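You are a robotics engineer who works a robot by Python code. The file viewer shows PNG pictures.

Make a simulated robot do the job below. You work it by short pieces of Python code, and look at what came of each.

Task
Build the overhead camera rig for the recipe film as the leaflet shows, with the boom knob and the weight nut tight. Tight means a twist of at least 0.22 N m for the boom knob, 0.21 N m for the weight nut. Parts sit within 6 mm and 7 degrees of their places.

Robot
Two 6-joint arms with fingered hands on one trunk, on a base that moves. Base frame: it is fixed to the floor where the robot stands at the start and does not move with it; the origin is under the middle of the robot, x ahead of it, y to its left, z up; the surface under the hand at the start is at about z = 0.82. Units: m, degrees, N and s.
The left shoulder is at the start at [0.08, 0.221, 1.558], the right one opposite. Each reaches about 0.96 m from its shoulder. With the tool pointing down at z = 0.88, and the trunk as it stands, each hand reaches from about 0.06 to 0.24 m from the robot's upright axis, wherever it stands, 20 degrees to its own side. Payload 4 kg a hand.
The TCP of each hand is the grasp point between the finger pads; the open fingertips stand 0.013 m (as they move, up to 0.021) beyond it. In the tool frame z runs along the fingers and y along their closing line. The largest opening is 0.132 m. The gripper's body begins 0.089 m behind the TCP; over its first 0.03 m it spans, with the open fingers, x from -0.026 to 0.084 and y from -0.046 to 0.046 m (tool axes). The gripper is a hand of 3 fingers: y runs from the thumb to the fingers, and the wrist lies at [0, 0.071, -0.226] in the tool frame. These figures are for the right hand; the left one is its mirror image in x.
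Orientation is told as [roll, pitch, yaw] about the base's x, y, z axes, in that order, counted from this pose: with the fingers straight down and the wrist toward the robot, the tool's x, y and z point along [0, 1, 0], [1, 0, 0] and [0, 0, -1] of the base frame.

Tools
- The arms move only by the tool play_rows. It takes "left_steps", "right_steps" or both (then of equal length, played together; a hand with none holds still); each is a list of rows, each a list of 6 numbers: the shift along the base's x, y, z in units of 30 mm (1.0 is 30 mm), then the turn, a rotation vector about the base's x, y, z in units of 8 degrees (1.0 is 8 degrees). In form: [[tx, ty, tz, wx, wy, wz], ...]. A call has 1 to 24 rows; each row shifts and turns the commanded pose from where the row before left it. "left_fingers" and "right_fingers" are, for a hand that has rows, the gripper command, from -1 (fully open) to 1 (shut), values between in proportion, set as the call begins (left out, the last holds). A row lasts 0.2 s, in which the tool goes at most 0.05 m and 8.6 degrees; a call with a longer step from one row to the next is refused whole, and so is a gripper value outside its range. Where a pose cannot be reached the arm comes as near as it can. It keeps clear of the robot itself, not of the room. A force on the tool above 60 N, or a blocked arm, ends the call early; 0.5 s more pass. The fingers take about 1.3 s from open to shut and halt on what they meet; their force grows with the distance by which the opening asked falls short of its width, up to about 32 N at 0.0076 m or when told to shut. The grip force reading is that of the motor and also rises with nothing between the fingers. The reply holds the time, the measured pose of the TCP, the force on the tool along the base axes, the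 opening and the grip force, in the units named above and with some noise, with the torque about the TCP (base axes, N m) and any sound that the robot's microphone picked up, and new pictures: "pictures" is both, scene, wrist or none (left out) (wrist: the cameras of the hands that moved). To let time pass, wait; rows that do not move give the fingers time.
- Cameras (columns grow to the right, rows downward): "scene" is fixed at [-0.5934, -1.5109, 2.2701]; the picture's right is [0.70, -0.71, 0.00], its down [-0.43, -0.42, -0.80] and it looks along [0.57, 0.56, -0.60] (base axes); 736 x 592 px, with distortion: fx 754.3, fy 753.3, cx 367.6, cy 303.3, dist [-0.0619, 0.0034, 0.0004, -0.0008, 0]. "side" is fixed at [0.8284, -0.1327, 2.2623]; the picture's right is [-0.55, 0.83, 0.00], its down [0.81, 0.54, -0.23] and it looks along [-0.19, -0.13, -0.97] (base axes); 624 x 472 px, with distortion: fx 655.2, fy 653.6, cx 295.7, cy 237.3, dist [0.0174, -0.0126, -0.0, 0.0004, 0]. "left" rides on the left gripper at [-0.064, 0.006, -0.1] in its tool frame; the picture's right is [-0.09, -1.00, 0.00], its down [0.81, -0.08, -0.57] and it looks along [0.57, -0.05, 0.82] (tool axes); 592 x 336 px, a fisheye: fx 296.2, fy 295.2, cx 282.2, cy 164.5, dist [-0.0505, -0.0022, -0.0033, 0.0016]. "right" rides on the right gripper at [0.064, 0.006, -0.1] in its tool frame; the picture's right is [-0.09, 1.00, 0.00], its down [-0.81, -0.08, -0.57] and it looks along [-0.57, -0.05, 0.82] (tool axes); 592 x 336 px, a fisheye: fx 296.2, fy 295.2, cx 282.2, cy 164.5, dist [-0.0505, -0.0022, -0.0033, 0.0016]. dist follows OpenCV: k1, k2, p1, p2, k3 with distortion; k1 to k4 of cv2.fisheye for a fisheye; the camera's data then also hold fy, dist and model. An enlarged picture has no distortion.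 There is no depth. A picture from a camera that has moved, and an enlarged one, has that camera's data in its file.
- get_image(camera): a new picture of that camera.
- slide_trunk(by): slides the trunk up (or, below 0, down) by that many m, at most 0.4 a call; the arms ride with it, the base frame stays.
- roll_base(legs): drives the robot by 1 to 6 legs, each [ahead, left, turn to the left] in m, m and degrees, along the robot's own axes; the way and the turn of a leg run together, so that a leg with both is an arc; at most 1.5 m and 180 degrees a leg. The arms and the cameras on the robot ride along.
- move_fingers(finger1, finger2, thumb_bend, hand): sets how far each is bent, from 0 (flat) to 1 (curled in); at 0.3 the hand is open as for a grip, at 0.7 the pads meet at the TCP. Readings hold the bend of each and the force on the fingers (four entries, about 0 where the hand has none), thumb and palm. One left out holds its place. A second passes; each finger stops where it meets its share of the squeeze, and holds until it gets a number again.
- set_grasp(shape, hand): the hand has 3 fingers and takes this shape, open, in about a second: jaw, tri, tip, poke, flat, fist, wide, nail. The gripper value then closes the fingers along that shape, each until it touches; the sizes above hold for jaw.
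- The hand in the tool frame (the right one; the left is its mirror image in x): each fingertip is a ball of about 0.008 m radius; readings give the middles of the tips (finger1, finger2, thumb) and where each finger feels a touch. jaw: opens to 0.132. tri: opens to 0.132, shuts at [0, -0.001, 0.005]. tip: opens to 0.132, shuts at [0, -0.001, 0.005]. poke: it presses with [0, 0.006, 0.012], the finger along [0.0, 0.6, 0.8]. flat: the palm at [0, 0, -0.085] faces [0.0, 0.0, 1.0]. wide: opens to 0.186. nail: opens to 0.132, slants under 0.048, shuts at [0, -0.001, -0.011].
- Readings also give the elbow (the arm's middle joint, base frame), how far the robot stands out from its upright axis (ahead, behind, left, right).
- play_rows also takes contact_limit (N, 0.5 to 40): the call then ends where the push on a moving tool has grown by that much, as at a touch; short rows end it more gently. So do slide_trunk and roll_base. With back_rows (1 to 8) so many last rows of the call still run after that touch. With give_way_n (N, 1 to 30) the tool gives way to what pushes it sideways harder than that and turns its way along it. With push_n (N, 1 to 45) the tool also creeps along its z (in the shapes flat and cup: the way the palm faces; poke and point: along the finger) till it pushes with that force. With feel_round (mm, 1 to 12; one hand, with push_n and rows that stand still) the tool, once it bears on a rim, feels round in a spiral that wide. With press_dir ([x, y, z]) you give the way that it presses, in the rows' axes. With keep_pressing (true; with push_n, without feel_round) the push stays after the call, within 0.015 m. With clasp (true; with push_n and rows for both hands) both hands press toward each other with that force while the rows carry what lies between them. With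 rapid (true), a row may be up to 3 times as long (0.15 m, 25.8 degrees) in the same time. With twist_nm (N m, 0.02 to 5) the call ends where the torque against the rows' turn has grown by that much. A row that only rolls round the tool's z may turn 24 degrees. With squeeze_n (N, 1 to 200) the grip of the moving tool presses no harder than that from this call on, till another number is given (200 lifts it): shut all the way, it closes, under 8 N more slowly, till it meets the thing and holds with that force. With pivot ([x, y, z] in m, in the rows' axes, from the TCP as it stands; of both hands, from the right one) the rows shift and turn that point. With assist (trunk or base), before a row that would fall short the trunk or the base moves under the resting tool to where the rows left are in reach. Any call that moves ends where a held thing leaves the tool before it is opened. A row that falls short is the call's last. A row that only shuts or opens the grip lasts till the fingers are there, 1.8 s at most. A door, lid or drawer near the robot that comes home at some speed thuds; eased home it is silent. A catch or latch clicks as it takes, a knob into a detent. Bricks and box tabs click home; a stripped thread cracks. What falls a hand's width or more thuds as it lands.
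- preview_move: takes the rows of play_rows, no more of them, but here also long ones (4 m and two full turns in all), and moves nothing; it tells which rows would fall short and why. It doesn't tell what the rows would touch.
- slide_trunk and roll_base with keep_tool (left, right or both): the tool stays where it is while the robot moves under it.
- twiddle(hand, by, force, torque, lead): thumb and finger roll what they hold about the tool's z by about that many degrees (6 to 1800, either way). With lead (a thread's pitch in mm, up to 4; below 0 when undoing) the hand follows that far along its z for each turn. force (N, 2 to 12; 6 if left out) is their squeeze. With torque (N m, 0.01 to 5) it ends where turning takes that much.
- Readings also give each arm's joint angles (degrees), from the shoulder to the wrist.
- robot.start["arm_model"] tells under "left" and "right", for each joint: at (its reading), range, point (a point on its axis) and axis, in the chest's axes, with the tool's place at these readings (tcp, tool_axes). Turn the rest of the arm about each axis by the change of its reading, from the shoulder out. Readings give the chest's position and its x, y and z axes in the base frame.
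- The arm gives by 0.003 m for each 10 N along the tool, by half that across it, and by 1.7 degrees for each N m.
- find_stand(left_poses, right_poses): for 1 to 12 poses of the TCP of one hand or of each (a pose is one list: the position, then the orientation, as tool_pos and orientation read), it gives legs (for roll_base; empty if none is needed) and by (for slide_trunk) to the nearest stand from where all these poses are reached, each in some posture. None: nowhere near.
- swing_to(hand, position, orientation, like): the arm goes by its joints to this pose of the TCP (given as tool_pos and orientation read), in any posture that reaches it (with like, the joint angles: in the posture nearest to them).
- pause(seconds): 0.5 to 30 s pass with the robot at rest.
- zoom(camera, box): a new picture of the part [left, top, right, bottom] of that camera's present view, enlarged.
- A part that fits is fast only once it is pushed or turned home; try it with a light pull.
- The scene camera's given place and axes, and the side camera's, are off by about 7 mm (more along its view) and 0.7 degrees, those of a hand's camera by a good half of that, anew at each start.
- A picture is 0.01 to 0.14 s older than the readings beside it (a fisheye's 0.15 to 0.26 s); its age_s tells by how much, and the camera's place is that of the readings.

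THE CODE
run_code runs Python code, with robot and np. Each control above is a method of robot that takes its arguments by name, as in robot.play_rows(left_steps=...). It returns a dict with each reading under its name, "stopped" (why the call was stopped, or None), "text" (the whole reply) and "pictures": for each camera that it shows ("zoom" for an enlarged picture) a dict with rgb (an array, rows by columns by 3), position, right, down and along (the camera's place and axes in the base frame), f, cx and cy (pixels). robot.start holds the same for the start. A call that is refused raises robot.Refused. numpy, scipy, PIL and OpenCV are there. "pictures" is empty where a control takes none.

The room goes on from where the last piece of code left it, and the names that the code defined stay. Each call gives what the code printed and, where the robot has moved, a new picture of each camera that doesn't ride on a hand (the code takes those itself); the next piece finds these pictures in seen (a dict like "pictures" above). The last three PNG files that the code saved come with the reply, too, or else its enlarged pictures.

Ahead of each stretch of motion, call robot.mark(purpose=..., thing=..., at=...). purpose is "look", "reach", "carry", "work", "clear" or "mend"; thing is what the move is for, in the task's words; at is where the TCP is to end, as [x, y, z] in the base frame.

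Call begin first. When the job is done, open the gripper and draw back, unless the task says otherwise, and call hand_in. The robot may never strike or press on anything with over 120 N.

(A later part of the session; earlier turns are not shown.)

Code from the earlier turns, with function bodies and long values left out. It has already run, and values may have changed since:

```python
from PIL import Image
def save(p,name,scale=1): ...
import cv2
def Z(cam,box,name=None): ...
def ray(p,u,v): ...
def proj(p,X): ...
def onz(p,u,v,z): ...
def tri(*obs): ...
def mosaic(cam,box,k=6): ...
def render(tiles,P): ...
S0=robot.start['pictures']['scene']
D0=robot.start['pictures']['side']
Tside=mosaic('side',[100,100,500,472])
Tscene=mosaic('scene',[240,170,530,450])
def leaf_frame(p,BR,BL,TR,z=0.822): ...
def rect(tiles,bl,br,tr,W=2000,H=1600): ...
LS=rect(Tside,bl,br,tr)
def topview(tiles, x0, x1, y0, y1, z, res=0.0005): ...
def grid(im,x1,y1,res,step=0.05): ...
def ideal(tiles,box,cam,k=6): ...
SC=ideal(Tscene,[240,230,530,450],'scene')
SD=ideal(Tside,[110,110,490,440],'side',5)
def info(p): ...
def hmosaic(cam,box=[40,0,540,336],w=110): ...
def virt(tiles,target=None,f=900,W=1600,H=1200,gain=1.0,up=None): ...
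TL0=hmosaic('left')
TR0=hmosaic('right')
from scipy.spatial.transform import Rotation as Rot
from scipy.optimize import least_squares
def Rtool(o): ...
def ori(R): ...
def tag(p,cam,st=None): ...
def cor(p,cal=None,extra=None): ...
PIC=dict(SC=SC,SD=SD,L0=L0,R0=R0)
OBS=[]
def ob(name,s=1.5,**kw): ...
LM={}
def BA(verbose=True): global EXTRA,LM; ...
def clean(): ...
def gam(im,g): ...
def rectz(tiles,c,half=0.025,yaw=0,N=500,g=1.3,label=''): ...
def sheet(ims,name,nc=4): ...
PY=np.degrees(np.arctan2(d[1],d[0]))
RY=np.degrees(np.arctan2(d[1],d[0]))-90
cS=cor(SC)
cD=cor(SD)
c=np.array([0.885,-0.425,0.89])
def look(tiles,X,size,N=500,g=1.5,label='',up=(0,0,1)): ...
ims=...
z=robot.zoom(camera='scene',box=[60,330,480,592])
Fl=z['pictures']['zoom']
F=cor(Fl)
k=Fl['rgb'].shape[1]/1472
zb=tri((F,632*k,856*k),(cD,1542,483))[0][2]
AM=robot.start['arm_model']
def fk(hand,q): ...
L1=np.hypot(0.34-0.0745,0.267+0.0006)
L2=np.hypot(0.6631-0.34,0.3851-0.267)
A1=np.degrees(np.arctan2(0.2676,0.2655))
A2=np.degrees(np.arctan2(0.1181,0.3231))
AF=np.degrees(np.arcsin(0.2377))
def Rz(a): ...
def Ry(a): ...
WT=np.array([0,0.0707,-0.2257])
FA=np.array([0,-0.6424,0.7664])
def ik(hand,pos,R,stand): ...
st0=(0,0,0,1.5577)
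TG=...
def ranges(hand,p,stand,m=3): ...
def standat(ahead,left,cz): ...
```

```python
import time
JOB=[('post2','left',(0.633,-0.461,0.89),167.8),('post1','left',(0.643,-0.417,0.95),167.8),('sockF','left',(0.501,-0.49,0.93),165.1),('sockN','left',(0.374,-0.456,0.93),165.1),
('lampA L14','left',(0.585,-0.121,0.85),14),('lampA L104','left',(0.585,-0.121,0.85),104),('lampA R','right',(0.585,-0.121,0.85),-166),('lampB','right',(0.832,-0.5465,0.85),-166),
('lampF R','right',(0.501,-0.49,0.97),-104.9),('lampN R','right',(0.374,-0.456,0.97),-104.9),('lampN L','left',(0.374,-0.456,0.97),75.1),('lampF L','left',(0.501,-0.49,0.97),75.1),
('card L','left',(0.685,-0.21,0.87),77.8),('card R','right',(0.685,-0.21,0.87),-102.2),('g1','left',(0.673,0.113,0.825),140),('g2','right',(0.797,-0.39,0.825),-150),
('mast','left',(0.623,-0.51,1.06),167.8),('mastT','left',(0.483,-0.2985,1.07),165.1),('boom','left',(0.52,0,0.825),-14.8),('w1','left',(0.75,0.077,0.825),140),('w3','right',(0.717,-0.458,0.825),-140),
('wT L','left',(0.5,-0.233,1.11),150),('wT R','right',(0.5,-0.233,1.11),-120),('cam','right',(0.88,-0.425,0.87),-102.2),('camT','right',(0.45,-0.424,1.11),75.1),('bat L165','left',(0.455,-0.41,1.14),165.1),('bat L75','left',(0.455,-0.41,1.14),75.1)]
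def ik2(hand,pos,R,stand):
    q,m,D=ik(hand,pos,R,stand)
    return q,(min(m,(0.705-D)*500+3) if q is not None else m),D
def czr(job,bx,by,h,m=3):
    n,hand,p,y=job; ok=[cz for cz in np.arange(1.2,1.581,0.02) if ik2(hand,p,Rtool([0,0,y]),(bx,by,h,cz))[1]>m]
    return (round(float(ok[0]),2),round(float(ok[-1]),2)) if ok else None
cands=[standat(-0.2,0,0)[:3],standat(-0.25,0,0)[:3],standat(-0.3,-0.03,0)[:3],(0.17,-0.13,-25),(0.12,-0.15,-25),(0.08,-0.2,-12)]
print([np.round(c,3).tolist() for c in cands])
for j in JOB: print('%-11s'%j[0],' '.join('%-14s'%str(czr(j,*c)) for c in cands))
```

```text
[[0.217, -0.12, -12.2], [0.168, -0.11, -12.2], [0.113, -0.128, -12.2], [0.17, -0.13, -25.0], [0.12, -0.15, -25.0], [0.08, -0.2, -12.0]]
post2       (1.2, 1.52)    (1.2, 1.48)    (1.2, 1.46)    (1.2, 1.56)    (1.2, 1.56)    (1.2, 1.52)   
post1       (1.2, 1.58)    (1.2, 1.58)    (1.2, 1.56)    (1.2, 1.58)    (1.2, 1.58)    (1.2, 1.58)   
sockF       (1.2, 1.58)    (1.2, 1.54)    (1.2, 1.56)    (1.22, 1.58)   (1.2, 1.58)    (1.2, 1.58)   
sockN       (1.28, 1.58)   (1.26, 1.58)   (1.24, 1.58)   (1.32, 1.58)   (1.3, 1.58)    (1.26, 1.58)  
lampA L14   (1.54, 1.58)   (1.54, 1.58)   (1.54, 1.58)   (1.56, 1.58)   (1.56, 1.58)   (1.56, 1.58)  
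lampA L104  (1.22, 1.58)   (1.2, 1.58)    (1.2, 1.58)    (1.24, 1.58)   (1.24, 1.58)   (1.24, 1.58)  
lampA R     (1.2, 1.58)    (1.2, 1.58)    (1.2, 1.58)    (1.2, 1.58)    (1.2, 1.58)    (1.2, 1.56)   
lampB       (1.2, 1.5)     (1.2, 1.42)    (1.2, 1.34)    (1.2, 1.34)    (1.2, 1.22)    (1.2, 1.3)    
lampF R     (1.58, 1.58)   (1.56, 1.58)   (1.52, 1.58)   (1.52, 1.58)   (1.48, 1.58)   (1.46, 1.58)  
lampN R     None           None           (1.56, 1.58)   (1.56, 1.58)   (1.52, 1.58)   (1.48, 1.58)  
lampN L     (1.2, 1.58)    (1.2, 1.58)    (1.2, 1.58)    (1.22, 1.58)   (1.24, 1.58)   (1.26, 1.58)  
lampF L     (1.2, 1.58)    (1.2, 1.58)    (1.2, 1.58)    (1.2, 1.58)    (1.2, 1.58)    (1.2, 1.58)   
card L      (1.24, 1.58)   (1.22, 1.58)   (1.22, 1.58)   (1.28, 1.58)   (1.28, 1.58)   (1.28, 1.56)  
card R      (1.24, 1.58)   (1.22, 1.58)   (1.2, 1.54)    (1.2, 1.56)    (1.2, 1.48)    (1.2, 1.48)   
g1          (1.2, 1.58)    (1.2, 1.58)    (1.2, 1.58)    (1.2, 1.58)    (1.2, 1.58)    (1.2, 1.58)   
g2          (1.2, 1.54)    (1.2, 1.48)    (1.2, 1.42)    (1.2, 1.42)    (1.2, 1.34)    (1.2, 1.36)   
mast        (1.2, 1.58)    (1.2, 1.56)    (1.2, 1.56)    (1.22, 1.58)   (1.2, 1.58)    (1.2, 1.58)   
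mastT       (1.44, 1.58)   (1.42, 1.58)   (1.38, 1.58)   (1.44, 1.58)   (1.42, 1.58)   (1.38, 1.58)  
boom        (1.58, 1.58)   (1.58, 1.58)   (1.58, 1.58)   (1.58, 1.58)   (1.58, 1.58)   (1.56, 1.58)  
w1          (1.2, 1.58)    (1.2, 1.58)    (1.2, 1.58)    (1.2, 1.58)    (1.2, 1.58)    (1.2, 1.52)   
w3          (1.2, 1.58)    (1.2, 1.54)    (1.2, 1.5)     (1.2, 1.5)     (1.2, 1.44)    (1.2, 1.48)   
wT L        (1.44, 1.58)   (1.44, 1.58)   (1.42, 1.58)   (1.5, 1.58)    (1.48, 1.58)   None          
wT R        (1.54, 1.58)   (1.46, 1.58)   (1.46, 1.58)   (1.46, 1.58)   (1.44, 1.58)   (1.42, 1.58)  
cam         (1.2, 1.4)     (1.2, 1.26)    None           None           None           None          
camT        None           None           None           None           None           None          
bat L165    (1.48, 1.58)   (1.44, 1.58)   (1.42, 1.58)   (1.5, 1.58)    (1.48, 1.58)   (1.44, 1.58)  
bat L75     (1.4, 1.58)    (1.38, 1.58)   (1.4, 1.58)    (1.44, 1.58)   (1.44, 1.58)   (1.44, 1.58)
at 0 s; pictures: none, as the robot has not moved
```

```python
from scipy.spatial.transform import Slerp
ST=dict(robot.start)
def upd(r):
    ST.update({k:v for k,v in r.items() if k not in('pictures',)}); return r
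def P(h): return np.array(ST[h+'_tool_pos'],float)
def RR(h): return Rtool(ST[h+'_orientation'])
def stand():
    ca=np.array(ST['chest axes']); c=ST['chest position']; hd=np.degrees(np.arctan2(ca[0][1],ca[0][0])); o=np.array(c)-Rz(hd)@np.array([0.0046,-0.0015,0])
    return (o[0],o[1],hd,c[2])
def q7(q): return [q[0],q[1],0,q[2],q[3],q[4],q[5]]
def q6(q): return np.array([q[0],q[1],q[3],q[4],q[5],q[6]],float)
TILT=Ry(0.2)
def fkw(h,q,s):
    p,R,pts=fk(h,q7(q)); Rb=Rz(s[2])@TILT; o=np.array([s[0],s[1],s[3]])+Rz(s[2])@np.array([0.0046,-0.0015,0])
    return o+Rb@p,Rb@R,[o+Rb@x for x in pts]
def ikn(h,p,R,s,q0=None):
    if q0 is None: q0=ik(h,p,R,s)[0]
    if q0 is None: return None
    def f(q):
        a,B,_=fkw(h,q,s); return np.r_[(a-p)*10,Rot.from_matrix(B@R.T).as_rotvec()]
    r=least_squares(f,q0,x_scale=10); return r.x if r.cost<1e-7 else None
def caps(h,p,R,s,w=0.132,q=None):
    if q is None: q=ik(h,p,R,s)[0]
    sg=1 if h=='right' else -1; T=lambda x,y,z:p+R@np.array([x*sg,y,z]); C=[]
    if q is not None:
        pts=fkw(h,q,s)[2]; C+=[('upper',pts[1],pts[3],0.06),('fore',pts[3],pts[4],0.06),('fore',pts[4],p+R@WT,0.045),('wrist',p+R@WT,p+R@WT,0.062)]
    C+=[('flange',p+R@WT,T(0,0.0,-0.14),0.034),('palm',T(0,-0.018,-0.113),T(0,0.018,-0.113),0.029),('cam',T(0.03,0.006,-0.13),T(0.064,0.006,-0.105),0.021)]
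    y=w/2+0.008; ky=0.036+0.45*y
    for x,sy in((0.012,1),(-0.012,1),(0,-1)):
        C+=[('finger',T(x,sy*0.03,-0.1),T(x,sy*ky,-0.045),0.012),('tip',T(x,sy*ky,-0.045),T(x,sy*y,0.005),0.009)]
    return C
def segd(X,a,b):
    d=b-a; t=np.clip(((X-a)@d)/max(d@d,1e-12),0,1); return np.linalg.norm(X-a-t[:,None]*d,axis=1)
def boxpts(c,size,yaw,z0,z1,st=0.005):
    xs=np.linspace(-size[0]/2,size[0]/2,max(2,int(size[0]/st)+1)); ys=np.linspace(-size[1]/2,size[1]/2,max(2,int(size[1]/st)+1)); zs=np.linspace(z0,z1,max(2,int((z1-z0)/st)+1))
    X,Y,Zz=np.meshgrid(xs,ys,zs); m=(abs(X)>size[0]/2-1e-6)|(abs(Y)>size[1]/2-1e-6)|(Zz>z1-1e-6)
    return np.stack([X[m],Y[m],Zz[m]],1)@Rz(yaw).T+[c[0],c[1],0]
TZ=0.816
lbl,lbr,ltr=leaf_frame(cor(tag(dict(D0),'side')),(250,298),(387,441),(178,336),0.817); print('leaflet',lbl,lbr,ltr)
a,b=np.meshgrid(np.linspace(0,1,60),np.linspace(0,1,45))
WORLD=dict(leaf=lbl+a.reshape(-1,1)*(lbr-lbl)+b.reshape(-1,1)*(ltr-lbr),
 mast=np.vstack([boxpts(LM['stud'],(.022,.022),RY,TZ,1.018),boxpts(LM['stud'],(.01,.01),RY,1.018,1.046)]),
 post1=boxpts(LM['post1'],(.012,.012),RY,TZ,0.919),post2=boxpts(LM['post2'],(.012,.012),RY,TZ,0.919),mic=boxpts(LM['mic'],(.016,.016),RY,TZ,0.887),
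 sockM=boxpts(LM['sockM'],(.031,.031),PY,TZ,0.8945),cam=boxpts((0.88,-0.425),(.044,.072),RY,TZ,0.886),lampA=boxpts(LM['pinA'],(.035,.056),14,TZ,0.869),lampB=boxpts(LM['pinB'],(.035,.056),14,TZ,0.869),
 cards=boxpts((0.688,-0.222),(.05,.045),RY,TZ,0.87),yel=boxpts(LM['yel'],(.028,.02),RY,TZ,0.857),bstud=boxpts(LM['bstud'],(.008,.008),0,TZ,0.875))
def clear(h,p,R,s,w=0.132,skip=(),q=None):
    best=(9,None,None)
    for nm,a,b,r in caps(h,p,R,s,w,q):
        for k,X in WORLD.items():
            if k in skip: continue
            d=segd(X,a,b).min()-r
            if d<best[0]: best=(round(float(d),3),nm,k)
    return best
def blocks(h,p,R,s,X,cam,w=0.132):
    o=np.asarray(robot.start['pictures'][cam]['position']); L=np.asarray(X)+np.linspace(0.003,0.8,250)[:,None]*(o-X)
    return min((round(float(segd(L,a,b).min()-r),3),nm) for nm,a,b,r in caps(h,p,R,s,w))
S1=(0.19,-0.115,-12.2,1.47)
for n,y,dz in(('sockF',165.1,0.085),('sockN',165.1,0.085)):
    p=LM[n]+[0,0,dz]; print(n,np.round(ik('left',p,Rtool([0,0,y]),S1)[0]),[blocks('left',p,Rtool([0,0,y]),S1,LM[n],c,0.012) for c in('scene','side')])
for p,y in(((0.62,-0.72,1.1),-150),((0.55,-0.75,1.1),-150),((0.5,-0.8,1.15),-150),((0.7,-0.68,1.08),-150),((0.62,-0.72,1.0),-150)):
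    p=np.array(p); R=Rtool([0,0,y]); q=ik('right',p,R,S1)[0]; print(p,np.round(q),np.round(fkw('right',q,S1)[2][3],2),[blocks('right',p,R,S1,X,'scene') for X in(LM['sockF'],LM['sockN'],LM['sockN']+[0,0,.1],LM['sockM'],LM['sockM']+[0,0,0.15],LM['post1'])],clear('right',p,R,S1))
```

```text
leaflet [0.81811143 0.08406683 0.817     ] [ 0.73114606 -0.33039423  0.817     ] [ 0.87788431 -0.36118396  1.08552177]
sockF [ -66.   31.   66.  -36.  -78. -115.] [(0.037, 'tip'), (0.015, 'cam')]
sockN [ -79.   22.   79.  -39.  -90. -108.] [(0.036, 'tip'), (0.015, 'tip')]
[ 0.62 -0.72  1.1 ] [  38.   31.   93.   42. -110.  120.] [ 0.36 -0.52  1.17] [(0.091, 'fore'), (0.126, 'fore'), (0.063, 'fore'), (0.016, 'fore'), (-0.048, 'upper'), (-0.025, 'fore')] (0.175, 'tip', 'mast')
[ 0.55 -0.75  1.1 ] [  46.   28.   97.   45. -115.  115.] [ 0.33 -0.53  1.16] [(0.062, 'fore'), (0.098, 'fore'), (0.035, 'fore'), (-0.014, 'fore'), (-0.049, 'upper'), (-0.046, 'fore')] (0.195, 'tip', 'mast')
[ 0.5  -0.8   1.15] [  54.   35.   95.   49. -123.  115.] [ 0.32 -0.57  1.19] [(0.053, 'fore'), (0.094, 'fore'), (0.035, 'fore'), (0.0, 'upper'), (-0.058, 'upper'), (-0.057, 'fore')] (0.265, 'tip', 'mast')
[ 0.7  -0.68  1.08] [  29.   33.   85.   38. -100.  122.] [ 0.4  -0.5   1.18] [(0.122, 'fore'), (0.161, 'fore'), (0.098, 'fore'), (0.048, 'fore'), (-0.023, 'upper'), (0.005, 'fore')] (0.15, 'fore', 'mast')
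[ 0.62 -0.72  1.  ] [ 38.  25.  84.  40. -99. 110.] [ 0.34 -0.5   1.15] [(0.065, 'fore'), (0.111, 'fore'), (0.046, 'fore'), (-0.014, 'fore'), (-0.047, 'upper'), (-0.04, 'fore')] (0.16, 'tip', 'mast')
at 0 s; pictures: none, as the robot has not moved
```

```python
def ss(a,b,c,d):
    X=a+np.linspace(0,1,12)[:,None]*(b-a); return segd(X,c,d).min()
def armarm(C1,C2): return min(ss(a,b,c,d)-r-s for _,a,b,r in C1 for _,c,d,s in C2)
big=lambda C:[c for c in C if c[0] not in('finger','tip')]
Lp=[big(caps('left',np.array(p),Rtool([0,0,165]),S1,0.02)) for p in((0.501,-0.49,0.92),(0.374,-0.456,0.92),(0.374,-0.456,0.98),(0.633,-0.461,0.9),(0.623,-0.51,1.05))]
oS=np.asarray(S0['position']); LOS=[X+np.linspace(0.003,0.8,60)[:,None]*(oS-X) for X in(LM['sockF'],LM['sockN'],LM['sockN']+[0,0,.1],LM['sockF']+[0,0,.1])]
LOS2=[X+np.linspace(0.003,0.8,60)[:,None]*(oS-X) for X in(LM['sockM'],LM['sockM']+[0,0,.15])]
qs=q6(ST['right_joint angles']); qB=ik('right',np.array([0.832,-0.5465,0.95]),Rtool([0,0,-166]),S1)[0]; print(qs,np.round(qB))
out=[]
for q1 in range(10,101,10):
  for q2 in range(-30,111,15):
    for q4 in range(15,130,20):
        q=np.array([q1,q2,q4,20,-85,110.]); p,R,pts=fkw('right',q,S1); C=big(caps('right',p,R,S1,q=q))
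        los=min(segd(L,a,b).min()-r for L in LOS for _,a,b,r in C)
        if los<0.02: continue
        aa=min(armarm(C,c) for c in Lp)
        if aa>0.04: out.append((np.abs(q-qs)[:3].max()+np.abs(q-qB)[:3].max(),q1,q2,q4,round(aa,3),round(los,3),round(min(segd(L,a,b).min()-r for L in LOS2 for _,a,b,r in C),3),np.round(p,2)))
out.sort(key=lambda x:x[0])
for o in out[:25]: print(o)
```

```text
[   0.    38.8   37.3    0.  -115.9    0. ] [  9.  34.  62.  25. -64. 140.]
(np.float64(70.51281823769068), 40, 60, 35, np.float64(0.06), np.float64(0.125), np.float64(0.061), array([ 0.64, -0.9 ,  1.07]))
(np.float64(70.51281823769068), 40, 60, 55, np.float64(0.06), np.float64(0.125), np.float64(0.061), array([ 0.68, -0.95,  1.21]))
(np.float64(70.51281823769068), 40, 60, 75, np.float64(0.06), np.float64(0.125), np.float64(0.061), array([ 0.69, -0.96,  1.36]))
(np.float64(77.58556624648523), 30, 75, 35, np.float64(0.059), np.float64(0.235), np.float64(0.129), array([ 0.79, -0.87,  1.27]))
(np.float64(77.58556624648523), 30, 75, 55, np.float64(0.059), np.float64(0.235), np.float64(0.129), array([ 0.81, -0.89,  1.41]))
(np.float64(79.08556624648523), 30, 75, 75, np.float64(0.059), np.float64(0.235), np.float64(0.129), array([ 0.79, -0.87,  1.56]))
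(np.float64(81.38556624648523), 40, 75, 35, np.float64(0.104), np.float64(0.197), np.float64(0.108), array([ 0.69, -0.96,  1.27]))
(np.float64(81.38556624648523), 40, 75, 55, np.float64(0.104), np.float64(0.197), np.float64(0.108), array([ 0.71, -0.98,  1.41]))
(np.float64(81.38556624648523), 40, 75, 75, np.float64(0.104), np.float64(0.197), np.float64(0.108), array([ 0.69, -0.96,  1.56]))
(np.float64(83.0788525447536), 30, 75, 15, np.float64(0.058), np.float64(0.235), np.float64(0.129), array([ 0.74, -0.82,  1.14]))
(np.float64(86.8788525447536), 40, 60, 15, np.float64(0.06), np.float64(0.118), np.float64(0.061), array([ 0.58, -0.82,  0.97]))
(np.float64(86.8788525447536), 40, 75, 15, np.float64(0.104), np.float64(0.197), np.float64(0.108), array([ 0.65, -0.91,  1.14]))
(np.float64(90.51281823769068), 50, 60, 35, np.float64(0.074), np.float64(0.083), np.float64(0.037), array([ 0.54, -0.97,  1.07]))
(np.float64(90.51281823769068), 50, 60, 55, np.float64(0.074), np.float64(0.084), np.float64(0.037), array([ 0.57, -1.02,  1.21]))
(np.float64(90.51281823769068), 50, 60, 75, np.float64(0.074), np.float64(0.084), np.float64(0.037), array([ 0.58, -1.03,  1.36]))
(np.float64(90.8211474552464), 40, 60, 95, np.float64(0.06), np.float64(0.125), np.float64(0.061), array([ 0.67, -0.93,  1.5 ]))
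(np.float64(91.38556624648523), 50, 75, 35, np.float64(0.123), np.float64(0.155), np.float64(0.084), array([ 0.58, -1.04,  1.27]))
(np.float64(91.38556624648523), 50, 75, 55, np.float64(0.123), np.float64(0.155), np.float64(0.084), array([ 0.59, -1.06,  1.41]))
(np.float64(91.38556624648523), 50, 75, 75, np.float64(0.123), np.float64(0.155), np.float64(0.084), array([ 0.58, -1.04,  1.56]))
(np.float64(96.8788525447536), 50, 60, 15, np.float64(0.074), np.float64(0.075), np.float64(0.037), array([ 0.49, -0.87,  0.97]))
(np.float64(96.8788525447536), 50, 75, 15, np.float64(0.123), np.float64(0.153), np.float64(0.084), array([ 0.54, -0.97,  1.14]))
(np.float64(98.21281823769067), 50, 60, 95, np.float64(0.074), np.float64(0.084), np.float64(0.037), array([ 0.56, -1.  ,  1.5 ]))
(np.float64(99.08556624648523), 30, 75, 95, np.float64(0.059), np.float64(0.235), np.float64(0.129), array([ 0.74, -0.82,  1.69]))
(np.float64(99.08556624648523), 40, 75, 95, np.float64(0.104), np.float64(0.197), np.float64(0.108), array([ 0.65, -0.9 ,  1.69]))
(np.float64(99.08556624648523), 50, 75, 95, np.float64(0.123), np.float64(0.155), np.float64(0.084), array([ 0.54, -0.97,  1.69]))
at 0 s; pictures: none, as the robot has not moved
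```

```python
def sm(t,a=0,b=1):
    t=np.clip((t-a)/(b-a),0,1); return t*t*(3-2*t)
ND=200; TT=np.linspace(0,1,ND+1)
def jpath(h,p1,R1,s=None,q1=None,bump=None,ph=None,start=None):
    """joint-space way to a pose; ph: per joint (start,end) of its share; bump: extra shift at mid way"""
    s=s or stand(); p0,R0_,q0=start or (P(h),RR(h),q6(ST[h+'_joint angles']))
    if q1 is None: q1=ikn(h,np.asarray(p1,float),R1,s)
    a0,B0,_=fkw(h,q0,s); a1,B1,_=fkw(h,q1,s); e0=p0-a0; e1=np.asarray(p1)-a1
    w0=Rot.from_matrix(R0_@B0.T).as_rotvec(); w1=Rot.from_matrix(R1@B1.T).as_rotvec(); out=[]
    for t in TT:
        f=np.array([t if (ph is None or ph[i] is None) else sm(t,*ph[i]) for i in range(6)])
        a,B,_=fkw(h,q0+(q1-q0)*f,s); p=a+e0*(1-t)+e1*t
        if bump is not None: p=p+np.asarray(bump)*np.sin(np.pi*t)
        out.append((p,Rot.from_rotvec(w0*(1-t)+w1*t).as_matrix()@B))
    return out
def cpath(p0,R0_,pts,R1=None,rot=(0,1),dyaw=None,rad=0.03):
    """polyline with rounded corners; the turn runs over the share rot of the way"""
    W=[np.asarray(p0,float)]+[np.asarray(x,float) for x in pts]; X=[W[0]]
    for i in range(1,len(W)-1):
        a,b,c=W[i-1],W[i],W[i+1]; la,lc=np.linalg.norm(a-b),np.linalg.norm(c-b); r=rad[i-1] if isinstance(rad,(list,tuple)) else rad
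        if la<1e-6 or lc<1e-6: continue
        u=b+(a-b)/la*min(r,la*(1 if i==1 else .5)); v=b+(c-b)/lc*min(r,lc*(1 if i==len(W)-2 else .5))
        X+=[(1-t)**2*u+2*t*(1-t)*b+t*t*v for t in np.linspace(0,1,12)]
    X.append(W[-1]); X=np.array(X); sl=np.r_[0,np.cumsum(np.linalg.norm(np.diff(X,axis=0),axis=1)+1e-12)]; sl/=sl[-1]
    if R1 is None: R1=R0_
    if dyaw is None: w=Rot.from_matrix(R1@R0_.T).as_rotvec(); Rf=lambda f:Rot.from_rotvec(w*f).as_matrix()@R0_
    else:
        w=Rot.from_matrix(Rz(-dyaw)@R1@R0_.T).as_rotvec(); Rf=lambda f:Rz(dyaw*f)@Rot.from_rotvec(w*f).as_matrix()@R0_
    return [(np.array([np.interp(t,sl,X[:,k]) for k in range(3)]),Rf(t if rot==(0,1) else sm(t,*rot))) for t in TT]
def torows(paths,v=0.04,w=8.0,nmin=2,ramp=2.0):
    cost=np.zeros(len(next(iter(paths.values())))-1)
    for pa in paths.values():
        Ps=np.array([x[0] for x in pa]); Rs=Rot.from_matrix([x[1] for x in pa])
        cost=np.maximum(cost,np.maximum(np.linalg.norm(np.diff(Ps,axis=0),axis=1)/v,np.degrees((Rs[1:]*Rs[:-1].inv()).magnitude())/w))
    c=np.r_[0,np.cumsum(cost+1e-9)]; n=max(nmin,int(np.ceil(c[-1])))
    while True:
        sp=np.minimum(1,np.minimum(np.arange(1,n+1),np.arange(n,0,-1))/(ramp+0.5))
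        if sp.sum()>=c[-1]: break
        n+=1
    u=np.interp(np.r_[0,np.cumsum(sp)]/sp.sum()*c[-1],c,np.arange(len(c))); rows={}
    for h,pa in paths.items():
        Ps=np.array([x[0] for x in pa]); Rs=Slerp(np.arange(len(c)),Rot.from_matrix([x[1] for x in pa]))(np.clip(u,0,len(c)-1))
        pp=np.stack([np.interp(u,np.arange(len(c)),Ps[:,k]) for k in range(3)],1)
        rows[h]=np.hstack([np.diff(pp,axis=0)/0.03,np.degrees((Rs[1:]*Rs[:-1].inv()).as_rotvec())/8])
    return rows
def check(paths,s=None,w=0.132,skip=(),n=20):
    s=s or stand()
    for h,pa in paths.items():
        idx=np.linspace(0,len(pa)-1,n+1).astype(int); Q=[ik(h,*pa[i],s) for i in idx]
        cl=min((clear(h,*pa[i],s,w,skip)+(int(i),) for i in idx),key=lambda x:x[0]); qq=np.array([q[0] for q in Q if q[0] is not None])
        print(h,'clear',cl,'margin',round(min(q[1] for q in Q),1),'Dmax',round(max(q[2] for q in Q),3),'zmin',round(min(x[0][2] for x in pa),3),'maxjump',np.round(np.abs(np.diff(qq,axis=0)).max()),'end',np.round(qq[-1]))
    C={h:[big(caps(h,*(paths[h][i] if h in paths else (P(h),RR(h))),s,w)) for i in np.linspace(0,ND,9).astype(int)] for h in('left','right')}
    print('arm-arm',round(min(armarm(a,b) for a,b in zip(C['left'],C['right'])),3))
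def prev(rows):
    n=len(next(iter(rows.values()))); 
    if n>24:
        def merge(r):
            out=[]
            for g in np.array_split(r,24):
                Rm=Rot.identity()
                for x in g: Rm=Rot.from_rotvec(np.radians(x[3:]*8))*Rm
                out.append(np.r_[g[:,:3].sum(0),np.degrees(Rm.as_rotvec())/8])
            return np.array(out)
        rows={h:merge(r) for h,r in rows.items()}
    print(n,'rows;',robot.preview_move(**{h+'_steps':r.tolist() for h,r in rows.items()})['text'])
def rep(r,hs=('left','right')):
    s='t %.1f stopped %s'%(r.get('t',0),r.get('stopped'))
    for h in hs:
        s+='\n %s %s %s F%s T%s w %.4f g %.1f'%(h,ST[h+'_tool_pos'],ST[h+'_orientation'],ST[h+'_force'],ST[h+'_ft_torque'],ST[h+'_grip_width'],ST[h+'_grip_force'])
    known=tuple(k+':' for k in robot.start)
    ex=[l for l in r['text'].split('\n') if l and not l.startswith(known)]
    print(s+('\n '+' | '.join(ex) if ex else ''))
def play(rows,fingers=None,quiet=False,**kw):
    n=len(next(iter(rows.values()))); nc=-(-n//24)
    for i,g in enumerate(np.array_split(np.arange(n),nc)):
        a={h+'_steps':np.asarray(r)[g].tolist() for h,r in rows.items()}
        if fingers and i==0: a.update({h+'_fingers':float(f) for h,f in fingers.items()})
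        r=upd(robot.play_rows(**a,**kw))
        if r['stopped']: break
    if not quiet: rep(r,list(rows))
    return r
def fw(w): return 1-2*w/0.132
s0=stand(); print(s0)
def tostart(p,y,S): return Rz(-S[2])@(np.array(p)-[S[0],S[1],0])+[0,0,s0[3]-S[3]],y-S[2]
pL,yL=tostart((0.643,-0.417,1.0),167.8,S1); pR,yR=tostart((0.62,-0.93,1.1),170,S1); print(pL,yL,pR,yR)
qL=ikn('left',pL,Rtool([0,0,yL]),s0); qR=ikn('right',pR,Rtool([0,0,yR]),s0); print(qL,qR)
paths=dict(left=jpath('left',pL,Rtool([0,0,yL]),ph=[(0.2,1),(0,0.6),(0,0.6),None,None,None],bump=[-0.02,0,0.02]),right=jpath('right',pR,Rtool([0,0,yR]),ph=[(0.05,0.8),(0,0.5),(0,0.5),None,None,None]))
check(paths); rows=torows(paths,v=0.045,w=8.4); prev(rows)
for i in range(0,201,20): print([np.r_[np.round(paths[h][i][0],2),np.round(ori(paths[h][i][1]))].tolist() for h in paths])
```

```text
(np.float64(0.0), np.float64(0.0), np.float64(0.0), 1.5577)
[ 0.50658949 -0.19944947  1.0877    ] 180.0 [ 0.59251854 -0.70572429  1.1877    ] 182.2
[ -49.63742892   28.67489044   78.72875724  -29.82426614  -80.36376111
 -132.4988835 ] [ 47.73821127  51.99020047  53.69280374  30.10328495 -78.99675336
 131.38076485]
left clear (0.096, 'tip', 'bstud', 20) margin 2.2 Dmax 0.717 zmin 0.985 maxjump 8.0 end [ -50.   29.   79.  -30.  -80. -132.]
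right clear (0.059, 'tip', 'cards', 0) margin 1.2 Dmax 0.71 zmin 0.943 maxjump 7.0 end [ 48.  52.  54.  30. -79. 131.]
arm-arm 0.02
27 rows; every row is in reach
left fingertips at the last pose, as now bent (base frame): [[0.43, -0.186, 1.085], [0.43, -0.21, 1.085], [0.579, -0.198, 1.086]]
right fingertips at the last pose, as now bent (base frame): [[0.517, -0.719, 1.184], [0.516, -0.695, 1.184], [0.665, -0.702, 1.185]]
[[0.56, -0.07, 0.99, 0.0, 0.0, -0.0], [0.6, -0.22, 0.94, -0.0, 0.0, 0.0]]
[[0.58, -0.09, 0.99, -7.0, -7.0, -13.0], [0.64, -0.24, 0.96, -4.0, -7.0, -12.0]]
[[0.6, -0.1, 1.01, -11.0, -19.0, -26.0], [0.7, -0.29, 1.02, -4.0, -17.0, -28.0]]
[[0.61, -0.13, 1.05, -9.0, -31.0, -43.0], [0.74, -0.39, 1.09, 1.0, -27.0, -51.0]]
[[0.6, -0.16, 1.08, 0.0, -39.0, -66.0], [0.74, -0.51, 1.16, 10.0, -31.0, -77.0]]
[[0.57, -0.19, 1.11, 13.0, -40.0, -93.0], [0.7, -0.62, 1.19, 16.0, -29.0, -102.0]]
[[0.54, -0.21, 1.12, 20.0, -34.0, -117.0], [0.63, -0.69, 1.19, 17.0, -24.0, -124.0]]
[[0.51, -0.23, 1.11, 21.0, -25.0, -136.0], [0.58, -0.74, 1.18, 16.0, -18.0, -142.0]]
[[0.49, -0.23, 1.1, 17.0, -16.0, -152.0], [0.57, -0.74, 1.18, 13.0, -11.0, -156.0]]
[[0.49, -0.22, 1.09, 10.0, -7.0, -167.0], [0.58, -0.72, 1.18, 7.0, -5.0, -167.0]]
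[[0.51, -0.2, 1.09, 0.0, 0.0, 180.0], [0.59, -0.71, 1.19, -0.0, 0.0, -178.0]]
at 0 s; pictures: scene, side
```

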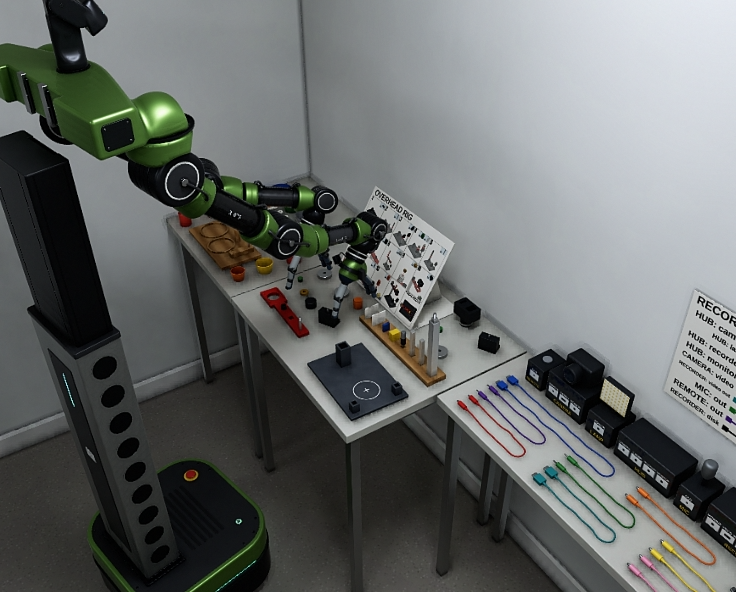

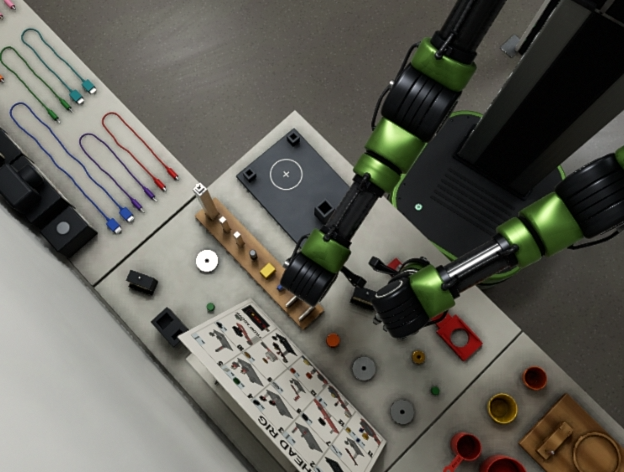

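```python
paths['right']=jpath('right',pR,Rtool([0,0,yR]),ph=[(0.05,0.8),(0,0.5),(0,0.5),None,None,None],bump=[-0.04,0,0.01])
check(paths); rows=torows(paths,v=0.045,w=8.4)
robot.mark(purpose='reach',thing='first lamp post',at=pL.tolist())
r=play(rows,fingers=dict(left=fw(0.045)))
print(r['text'])
def grab(cam,box=None,w=110):
    g=robot.get_image(camera=cam); 
    T=hmosaic(cam,box or [40,0,540,336],w) if cam in('left','right') else mosaic(cam,box)
    for t in T: tag(t,cam,ST)
    clean(); return T
g=robot.get_image(camera='left'); print(g.keys(), g['text'], info(g['pictures']['left']))
TL1=grab('left'); L1p=virt(TL1,f=800,W=1600,H=1100,gain=1.3); tag(L1p,'left',ST); save(L1p,'L1.png')
```

```text
left clear (0.096, 'tip', 'bstud', 20) margin 2.2 Dmax 0.717 zmin 0.985 maxjump 8.0 end [ -50.   29.   79.  -30.  -80. -132.]
right clear (0.059, 'tip', 'cards', 0) margin 0.5 Dmax 0.71 zmin 0.943 maxjump 7.0 end [ 48.  52.  54.  30. -79. 131.]
arm-arm 0.02
t 8.0 stopped None
 left [0.5033, -0.1978, 1.0899] [-0.1, -0.3, -179.9] F[-0.6, -1.0, -0.3] T[-0.03, -0.03, -0.01] w 0.0439 g 0.1
 right [0.589, -0.7051, 1.1881] [0.0, -0.2, -177.8] F[0.3, 0.0, -0.1] T[-0.03, -0.03, 0.01] w 0.1319 g 0.0
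 left joints allow a turn about the tool's z of: [30.0, -70.0] | right joints allow a turn about the tool's z of: [30.0, -40.0]
t: 8.0
left_tool_pos: [0.5033, -0.1978, 1.0899]
left_orientation: [-0.1, -0.3, -179.9]
left_force: [-0.6, -1.0, -0.3]
left_ft_torque: [-0.03, -0.03, -0.01]
left_grip_width: 0.0439
left_grip_force: 0.1
left_shape: jaw
left_bend: [0.57, 0.57, 0.57]
left_finger forces: [0.0, 0.1, 0.1, 0.0, 0.0, 0.0]
left_fingertips: [[-0.0113, 0.0299, 0.0052], [0.0118, 0.0305, 0.0058], [0.0004, -0.0314, 0.0038]]
left_joint angles: [-49.9, 27.9, 0.0, 80.7, -29.7, -81.6, -132.7]
left_elbow: [0.2148, 0.0594, 1.2458]
right_tool_pos: [0.589, -0.7051, 1.1881]
right_orientation: [0.0, -0.2, -177.8]
right_force: [0.3, 0.0, -0.1]
right_ft_torque: [-0.03, -0.03, 0.01]
right_grip_width: 0.1319
right_grip_force: 0.0
right_shape: jaw
right_bend: [0.3, 0.3, 0.3]
right_finger forces: [0.0, 0.0, 0.0, 0.0, 0.1, 0.0]
right_fingertips: [[0.0121, 0.074, 0.0058], [-0.0111, 0.0738, 0.0048], [0.0004, -0.0758, 0.0041]]
right_joint angles: [48.0, 50.6, 0.0, 57.1, 29.9, -80.8, 132.2]
right_elbow: [0.2909, -0.4519, 1.3501]
left joints allow a turn about the tool's z of: [30.0, -70.0]
right joints allow a turn about the tool's z of: [30.0, -40.0]
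trunk travel left (down, up): [-0.811, 0.029]
robot x, y, heading: [-0.0026, 0.0026, 0.3]
stands out: [0.676, 0.29, 0.318, 0.795]
chest position: [0.004, -0.0043, 1.5586]
chest axes: [[1.0, 0.0, -0.0027], [0.0, 1.0, 0.0025], [0.0027, -0.0025, 1.0]]
dict_keys(['stopped', 'text', 'taken', 'pictures']) taken {'position': [0.4974, -0.1343, 1.1888], 'right': [0.9956, 0.0938, -0.0054], 'down': [0.0798, -0.814, 0.5753], 'along': [0.0495, -0.5731, -0.8179], 'f': 296.2, 'cx': 282.2, 'cy': 164.5, 'fy': 295.2, 'dist': [-0.0505, -0.0022, -0.0033, 0.0016], 'model': 'fisheye', 'age_s': 0.198}
at 8 s; pictures: scene, side, L1.png
```

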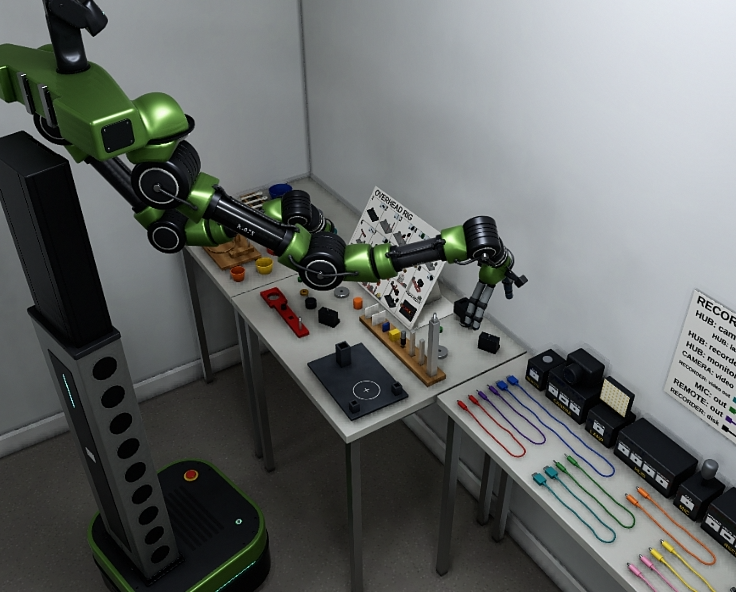

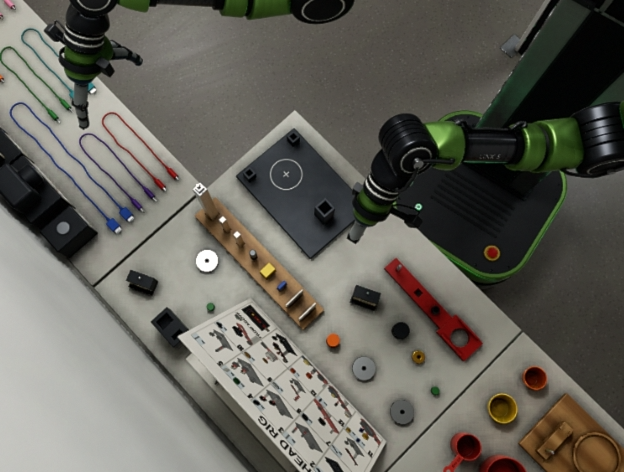

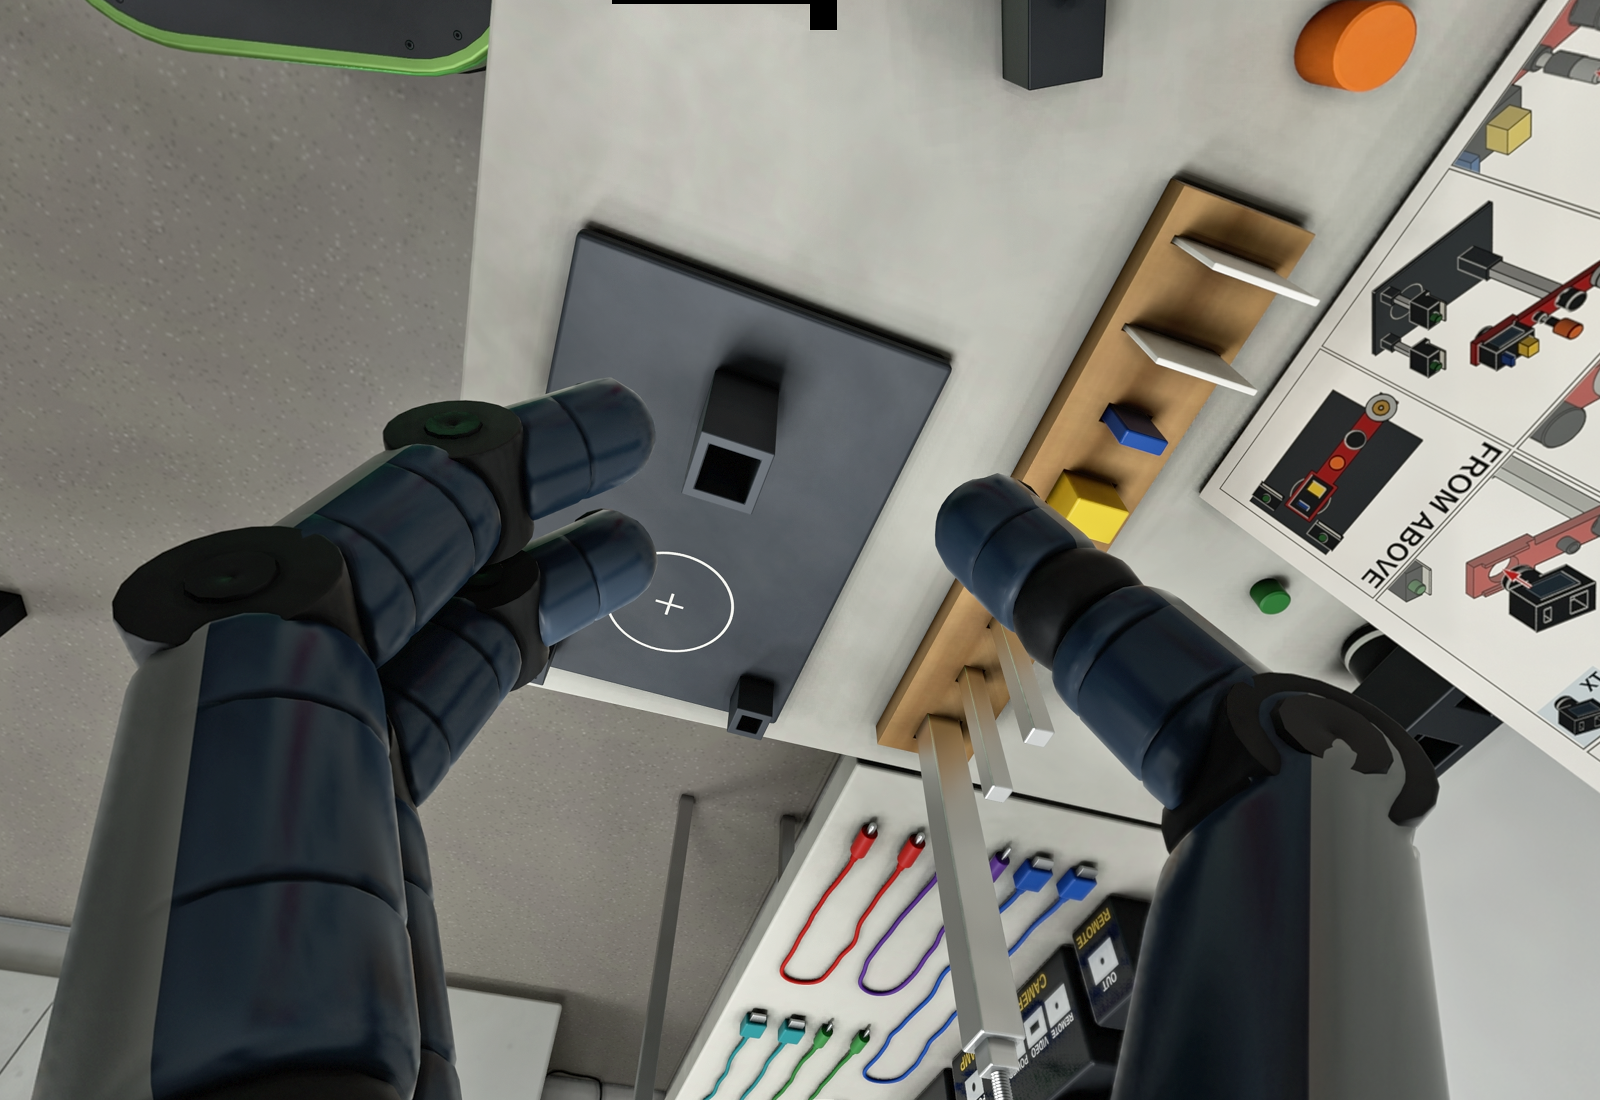

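```python
from scipy import ndimage as ndi
Tside1=grab('side',[110,110,490,440]); Tscene1=grab('scene',[240,230,530,450])
def circ(r,n=60):
    a=np.linspace(0,2*np.pi,n,endpoint=False); u=np.stack([np.cos(a),np.sin(a)],1); return u*r,u
def rectc(a,b,n=12,fr=0.8):
    t=np.linspace(-fr,fr,n); o=np.ones(n); z=0*o
    return np.vstack([np.c_[o*a/2,t*b/2],np.c_[-o*a/2,t*b/2],np.c_[t*a/2,o*b/2],np.c_[t*a/2,-o*b/2]]),np.vstack([np.c_[o,z],np.c_[-o,z],np.c_[z,o],np.c_[z,-o]])
def fitc(tiles,c,conts,yaw=0,rng=0.004,res=0.0001,sig=3,ret_im=False,label='',yaws=(0,)):
    """conts: list of ((pts,normals),sign): sign +1 = brighter outside, -1 darker outside, 0 either"""
    half=max(np.abs(k[0][0]).max() for k in conts)+rng+0.003; N=int(2*half/res)//2*2; half=N*res/2
    a=np.radians(yaw); ex=np.array([np.cos(a),np.sin(a),0]); ey=np.array([-np.sin(a),np.cos(a),0]); s=(N/2-np.arange(N))*res
    im=gam(render([cor(t) for t in tiles],np.asarray(c)+s[:,None,None]*ex+s[None,:,None]*ey),1.4); g=im.astype(np.float32)
    gx=-ndi.gaussian_filter(g,(sig,sig,0),order=(1,0,0)); gy=-ndi.gaussian_filter(g,(sig,sig,0),order=(0,1,0))
    m=int(rng/res); best=(-1e9,)
    for dy_ in yaws:
        Q=Rz(dy_)[:2,:2]; sc=np.zeros((2*m+1,2*m+1)); n=0
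        for (pts,nr),sg in conts:
            for p,u in zip(pts@Q.T,nr@Q.T):
                i=int(round(N/2-p[0]/res)); j=int(round(N/2-p[1]/res)); d=gx[i-m:i+m+1,j-m:j+m+1]*u[0]+gy[i-m:i+m+1,j-m:j+m+1]*u[1]
                d=np.linalg.norm(d,axis=2)/1.73 if sg==0 else d.mean(2)*sg
                sc+=np.sign(d)*np.sqrt(np.abs(d)); n+=1
        sc=ndi.gaussian_filter(sc/n,1.5,mode='nearest'); i,j=np.unravel_index(sc.argmax(),sc.shape)
        if sc[i,j]>best[0]: best=(sc[i,j],i,j,dy_)
    sv,i,j,dy_=best; d=np.array([m-i,m-j])*res; X=np.asarray(c)+d[0]*ex+d[1]*ey
    im=np.ascontiguousarray(im)
    for (pts,nr),sg in conts:
        for p in pts@Rz(dy_)[:2,:2].T+d: cv2.circle(im,(int(round(N/2-p[1]/res)),int(round(N/2-p[0]/res))),max(1,N//250),(0,255,0),-1)
    im=cv2.resize(im,(250,250),interpolation=cv2.INTER_AREA); cv2.putText(im,label,(4,244),0,0.45,(255,255,0),1)
    return X,d,sv,im,yaw+dy_
SHP=dict(cross=([(circ(0.0353),1),(circ(0.0368),-1)],0),sockF=([(rectc(.0132,.0132),1)],PY),sockN=([(rectc(.0132,.0132),1)],PY),sockM=([(rectc(.0232,.0232),1)],PY),
 w1=([(circ(.0048),1)],0),w2=([(circ(.0048),1)],0),w3=([(circ(.0048),1)],0),nut=([(circ(.0045),1)],0),post1=([(rectc(.0113,.0113),0)],RY),post2=([(rectc(.0113,.0113),0)],RY),
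 yel=([(rectc(.0272,.0192),0)],RY),bsq=([(rectc(.0152,.0152),0)],-14.8),orange=([(circ(.0135),0)],0),g1=([(circ(.008),0)],0),g2=([(circ(.008),0)],0),knob=([(circ(.0175),0)],0),bmic=([(circ(.0047),1)],0))
LM['g2']=np.array([0.7967,-0.3896,0.8280])
TIL=dict(SC=Tscene1,SD=Tside1,L0=TL0,R0=TR0,L1=TL1); PIC['L1']=L1p
FITS={}
def fitall(lst,rng=0.004):
    ims=[]
    for k,names in lst.items():
        for n in names:
            X,d,sv,im,_=fitc(TIL[k],LM[n],SHP[n][0],SHP[n][1],rng,label='%s %s'%(k,n)); FITS[(n,k)]=proj(cor(PIC[k]),X); ims.append(im)
    sheet(ims,'a.png',8)
def accept(keys,s=0.7):
    global OBS
    for n,k in keys:
        OBS=[o for o in OBS if (o[0],o[1])!=(n,k)]; OBS.append((n,k,*FITS[(n,k)],s))
fitall(dict(SD=list(SHP),SC=[n for n in SHP if n not in('g2',)],L0=['w2','nut','bsq','g1','knob','bmic'],R0=['cross','sockF','w3','yel','post1'],L1=['cross','sockF','sockM','post1','post2','orange','g2']),0.005)
```

```text
at 8 s; pictures: a.png
```

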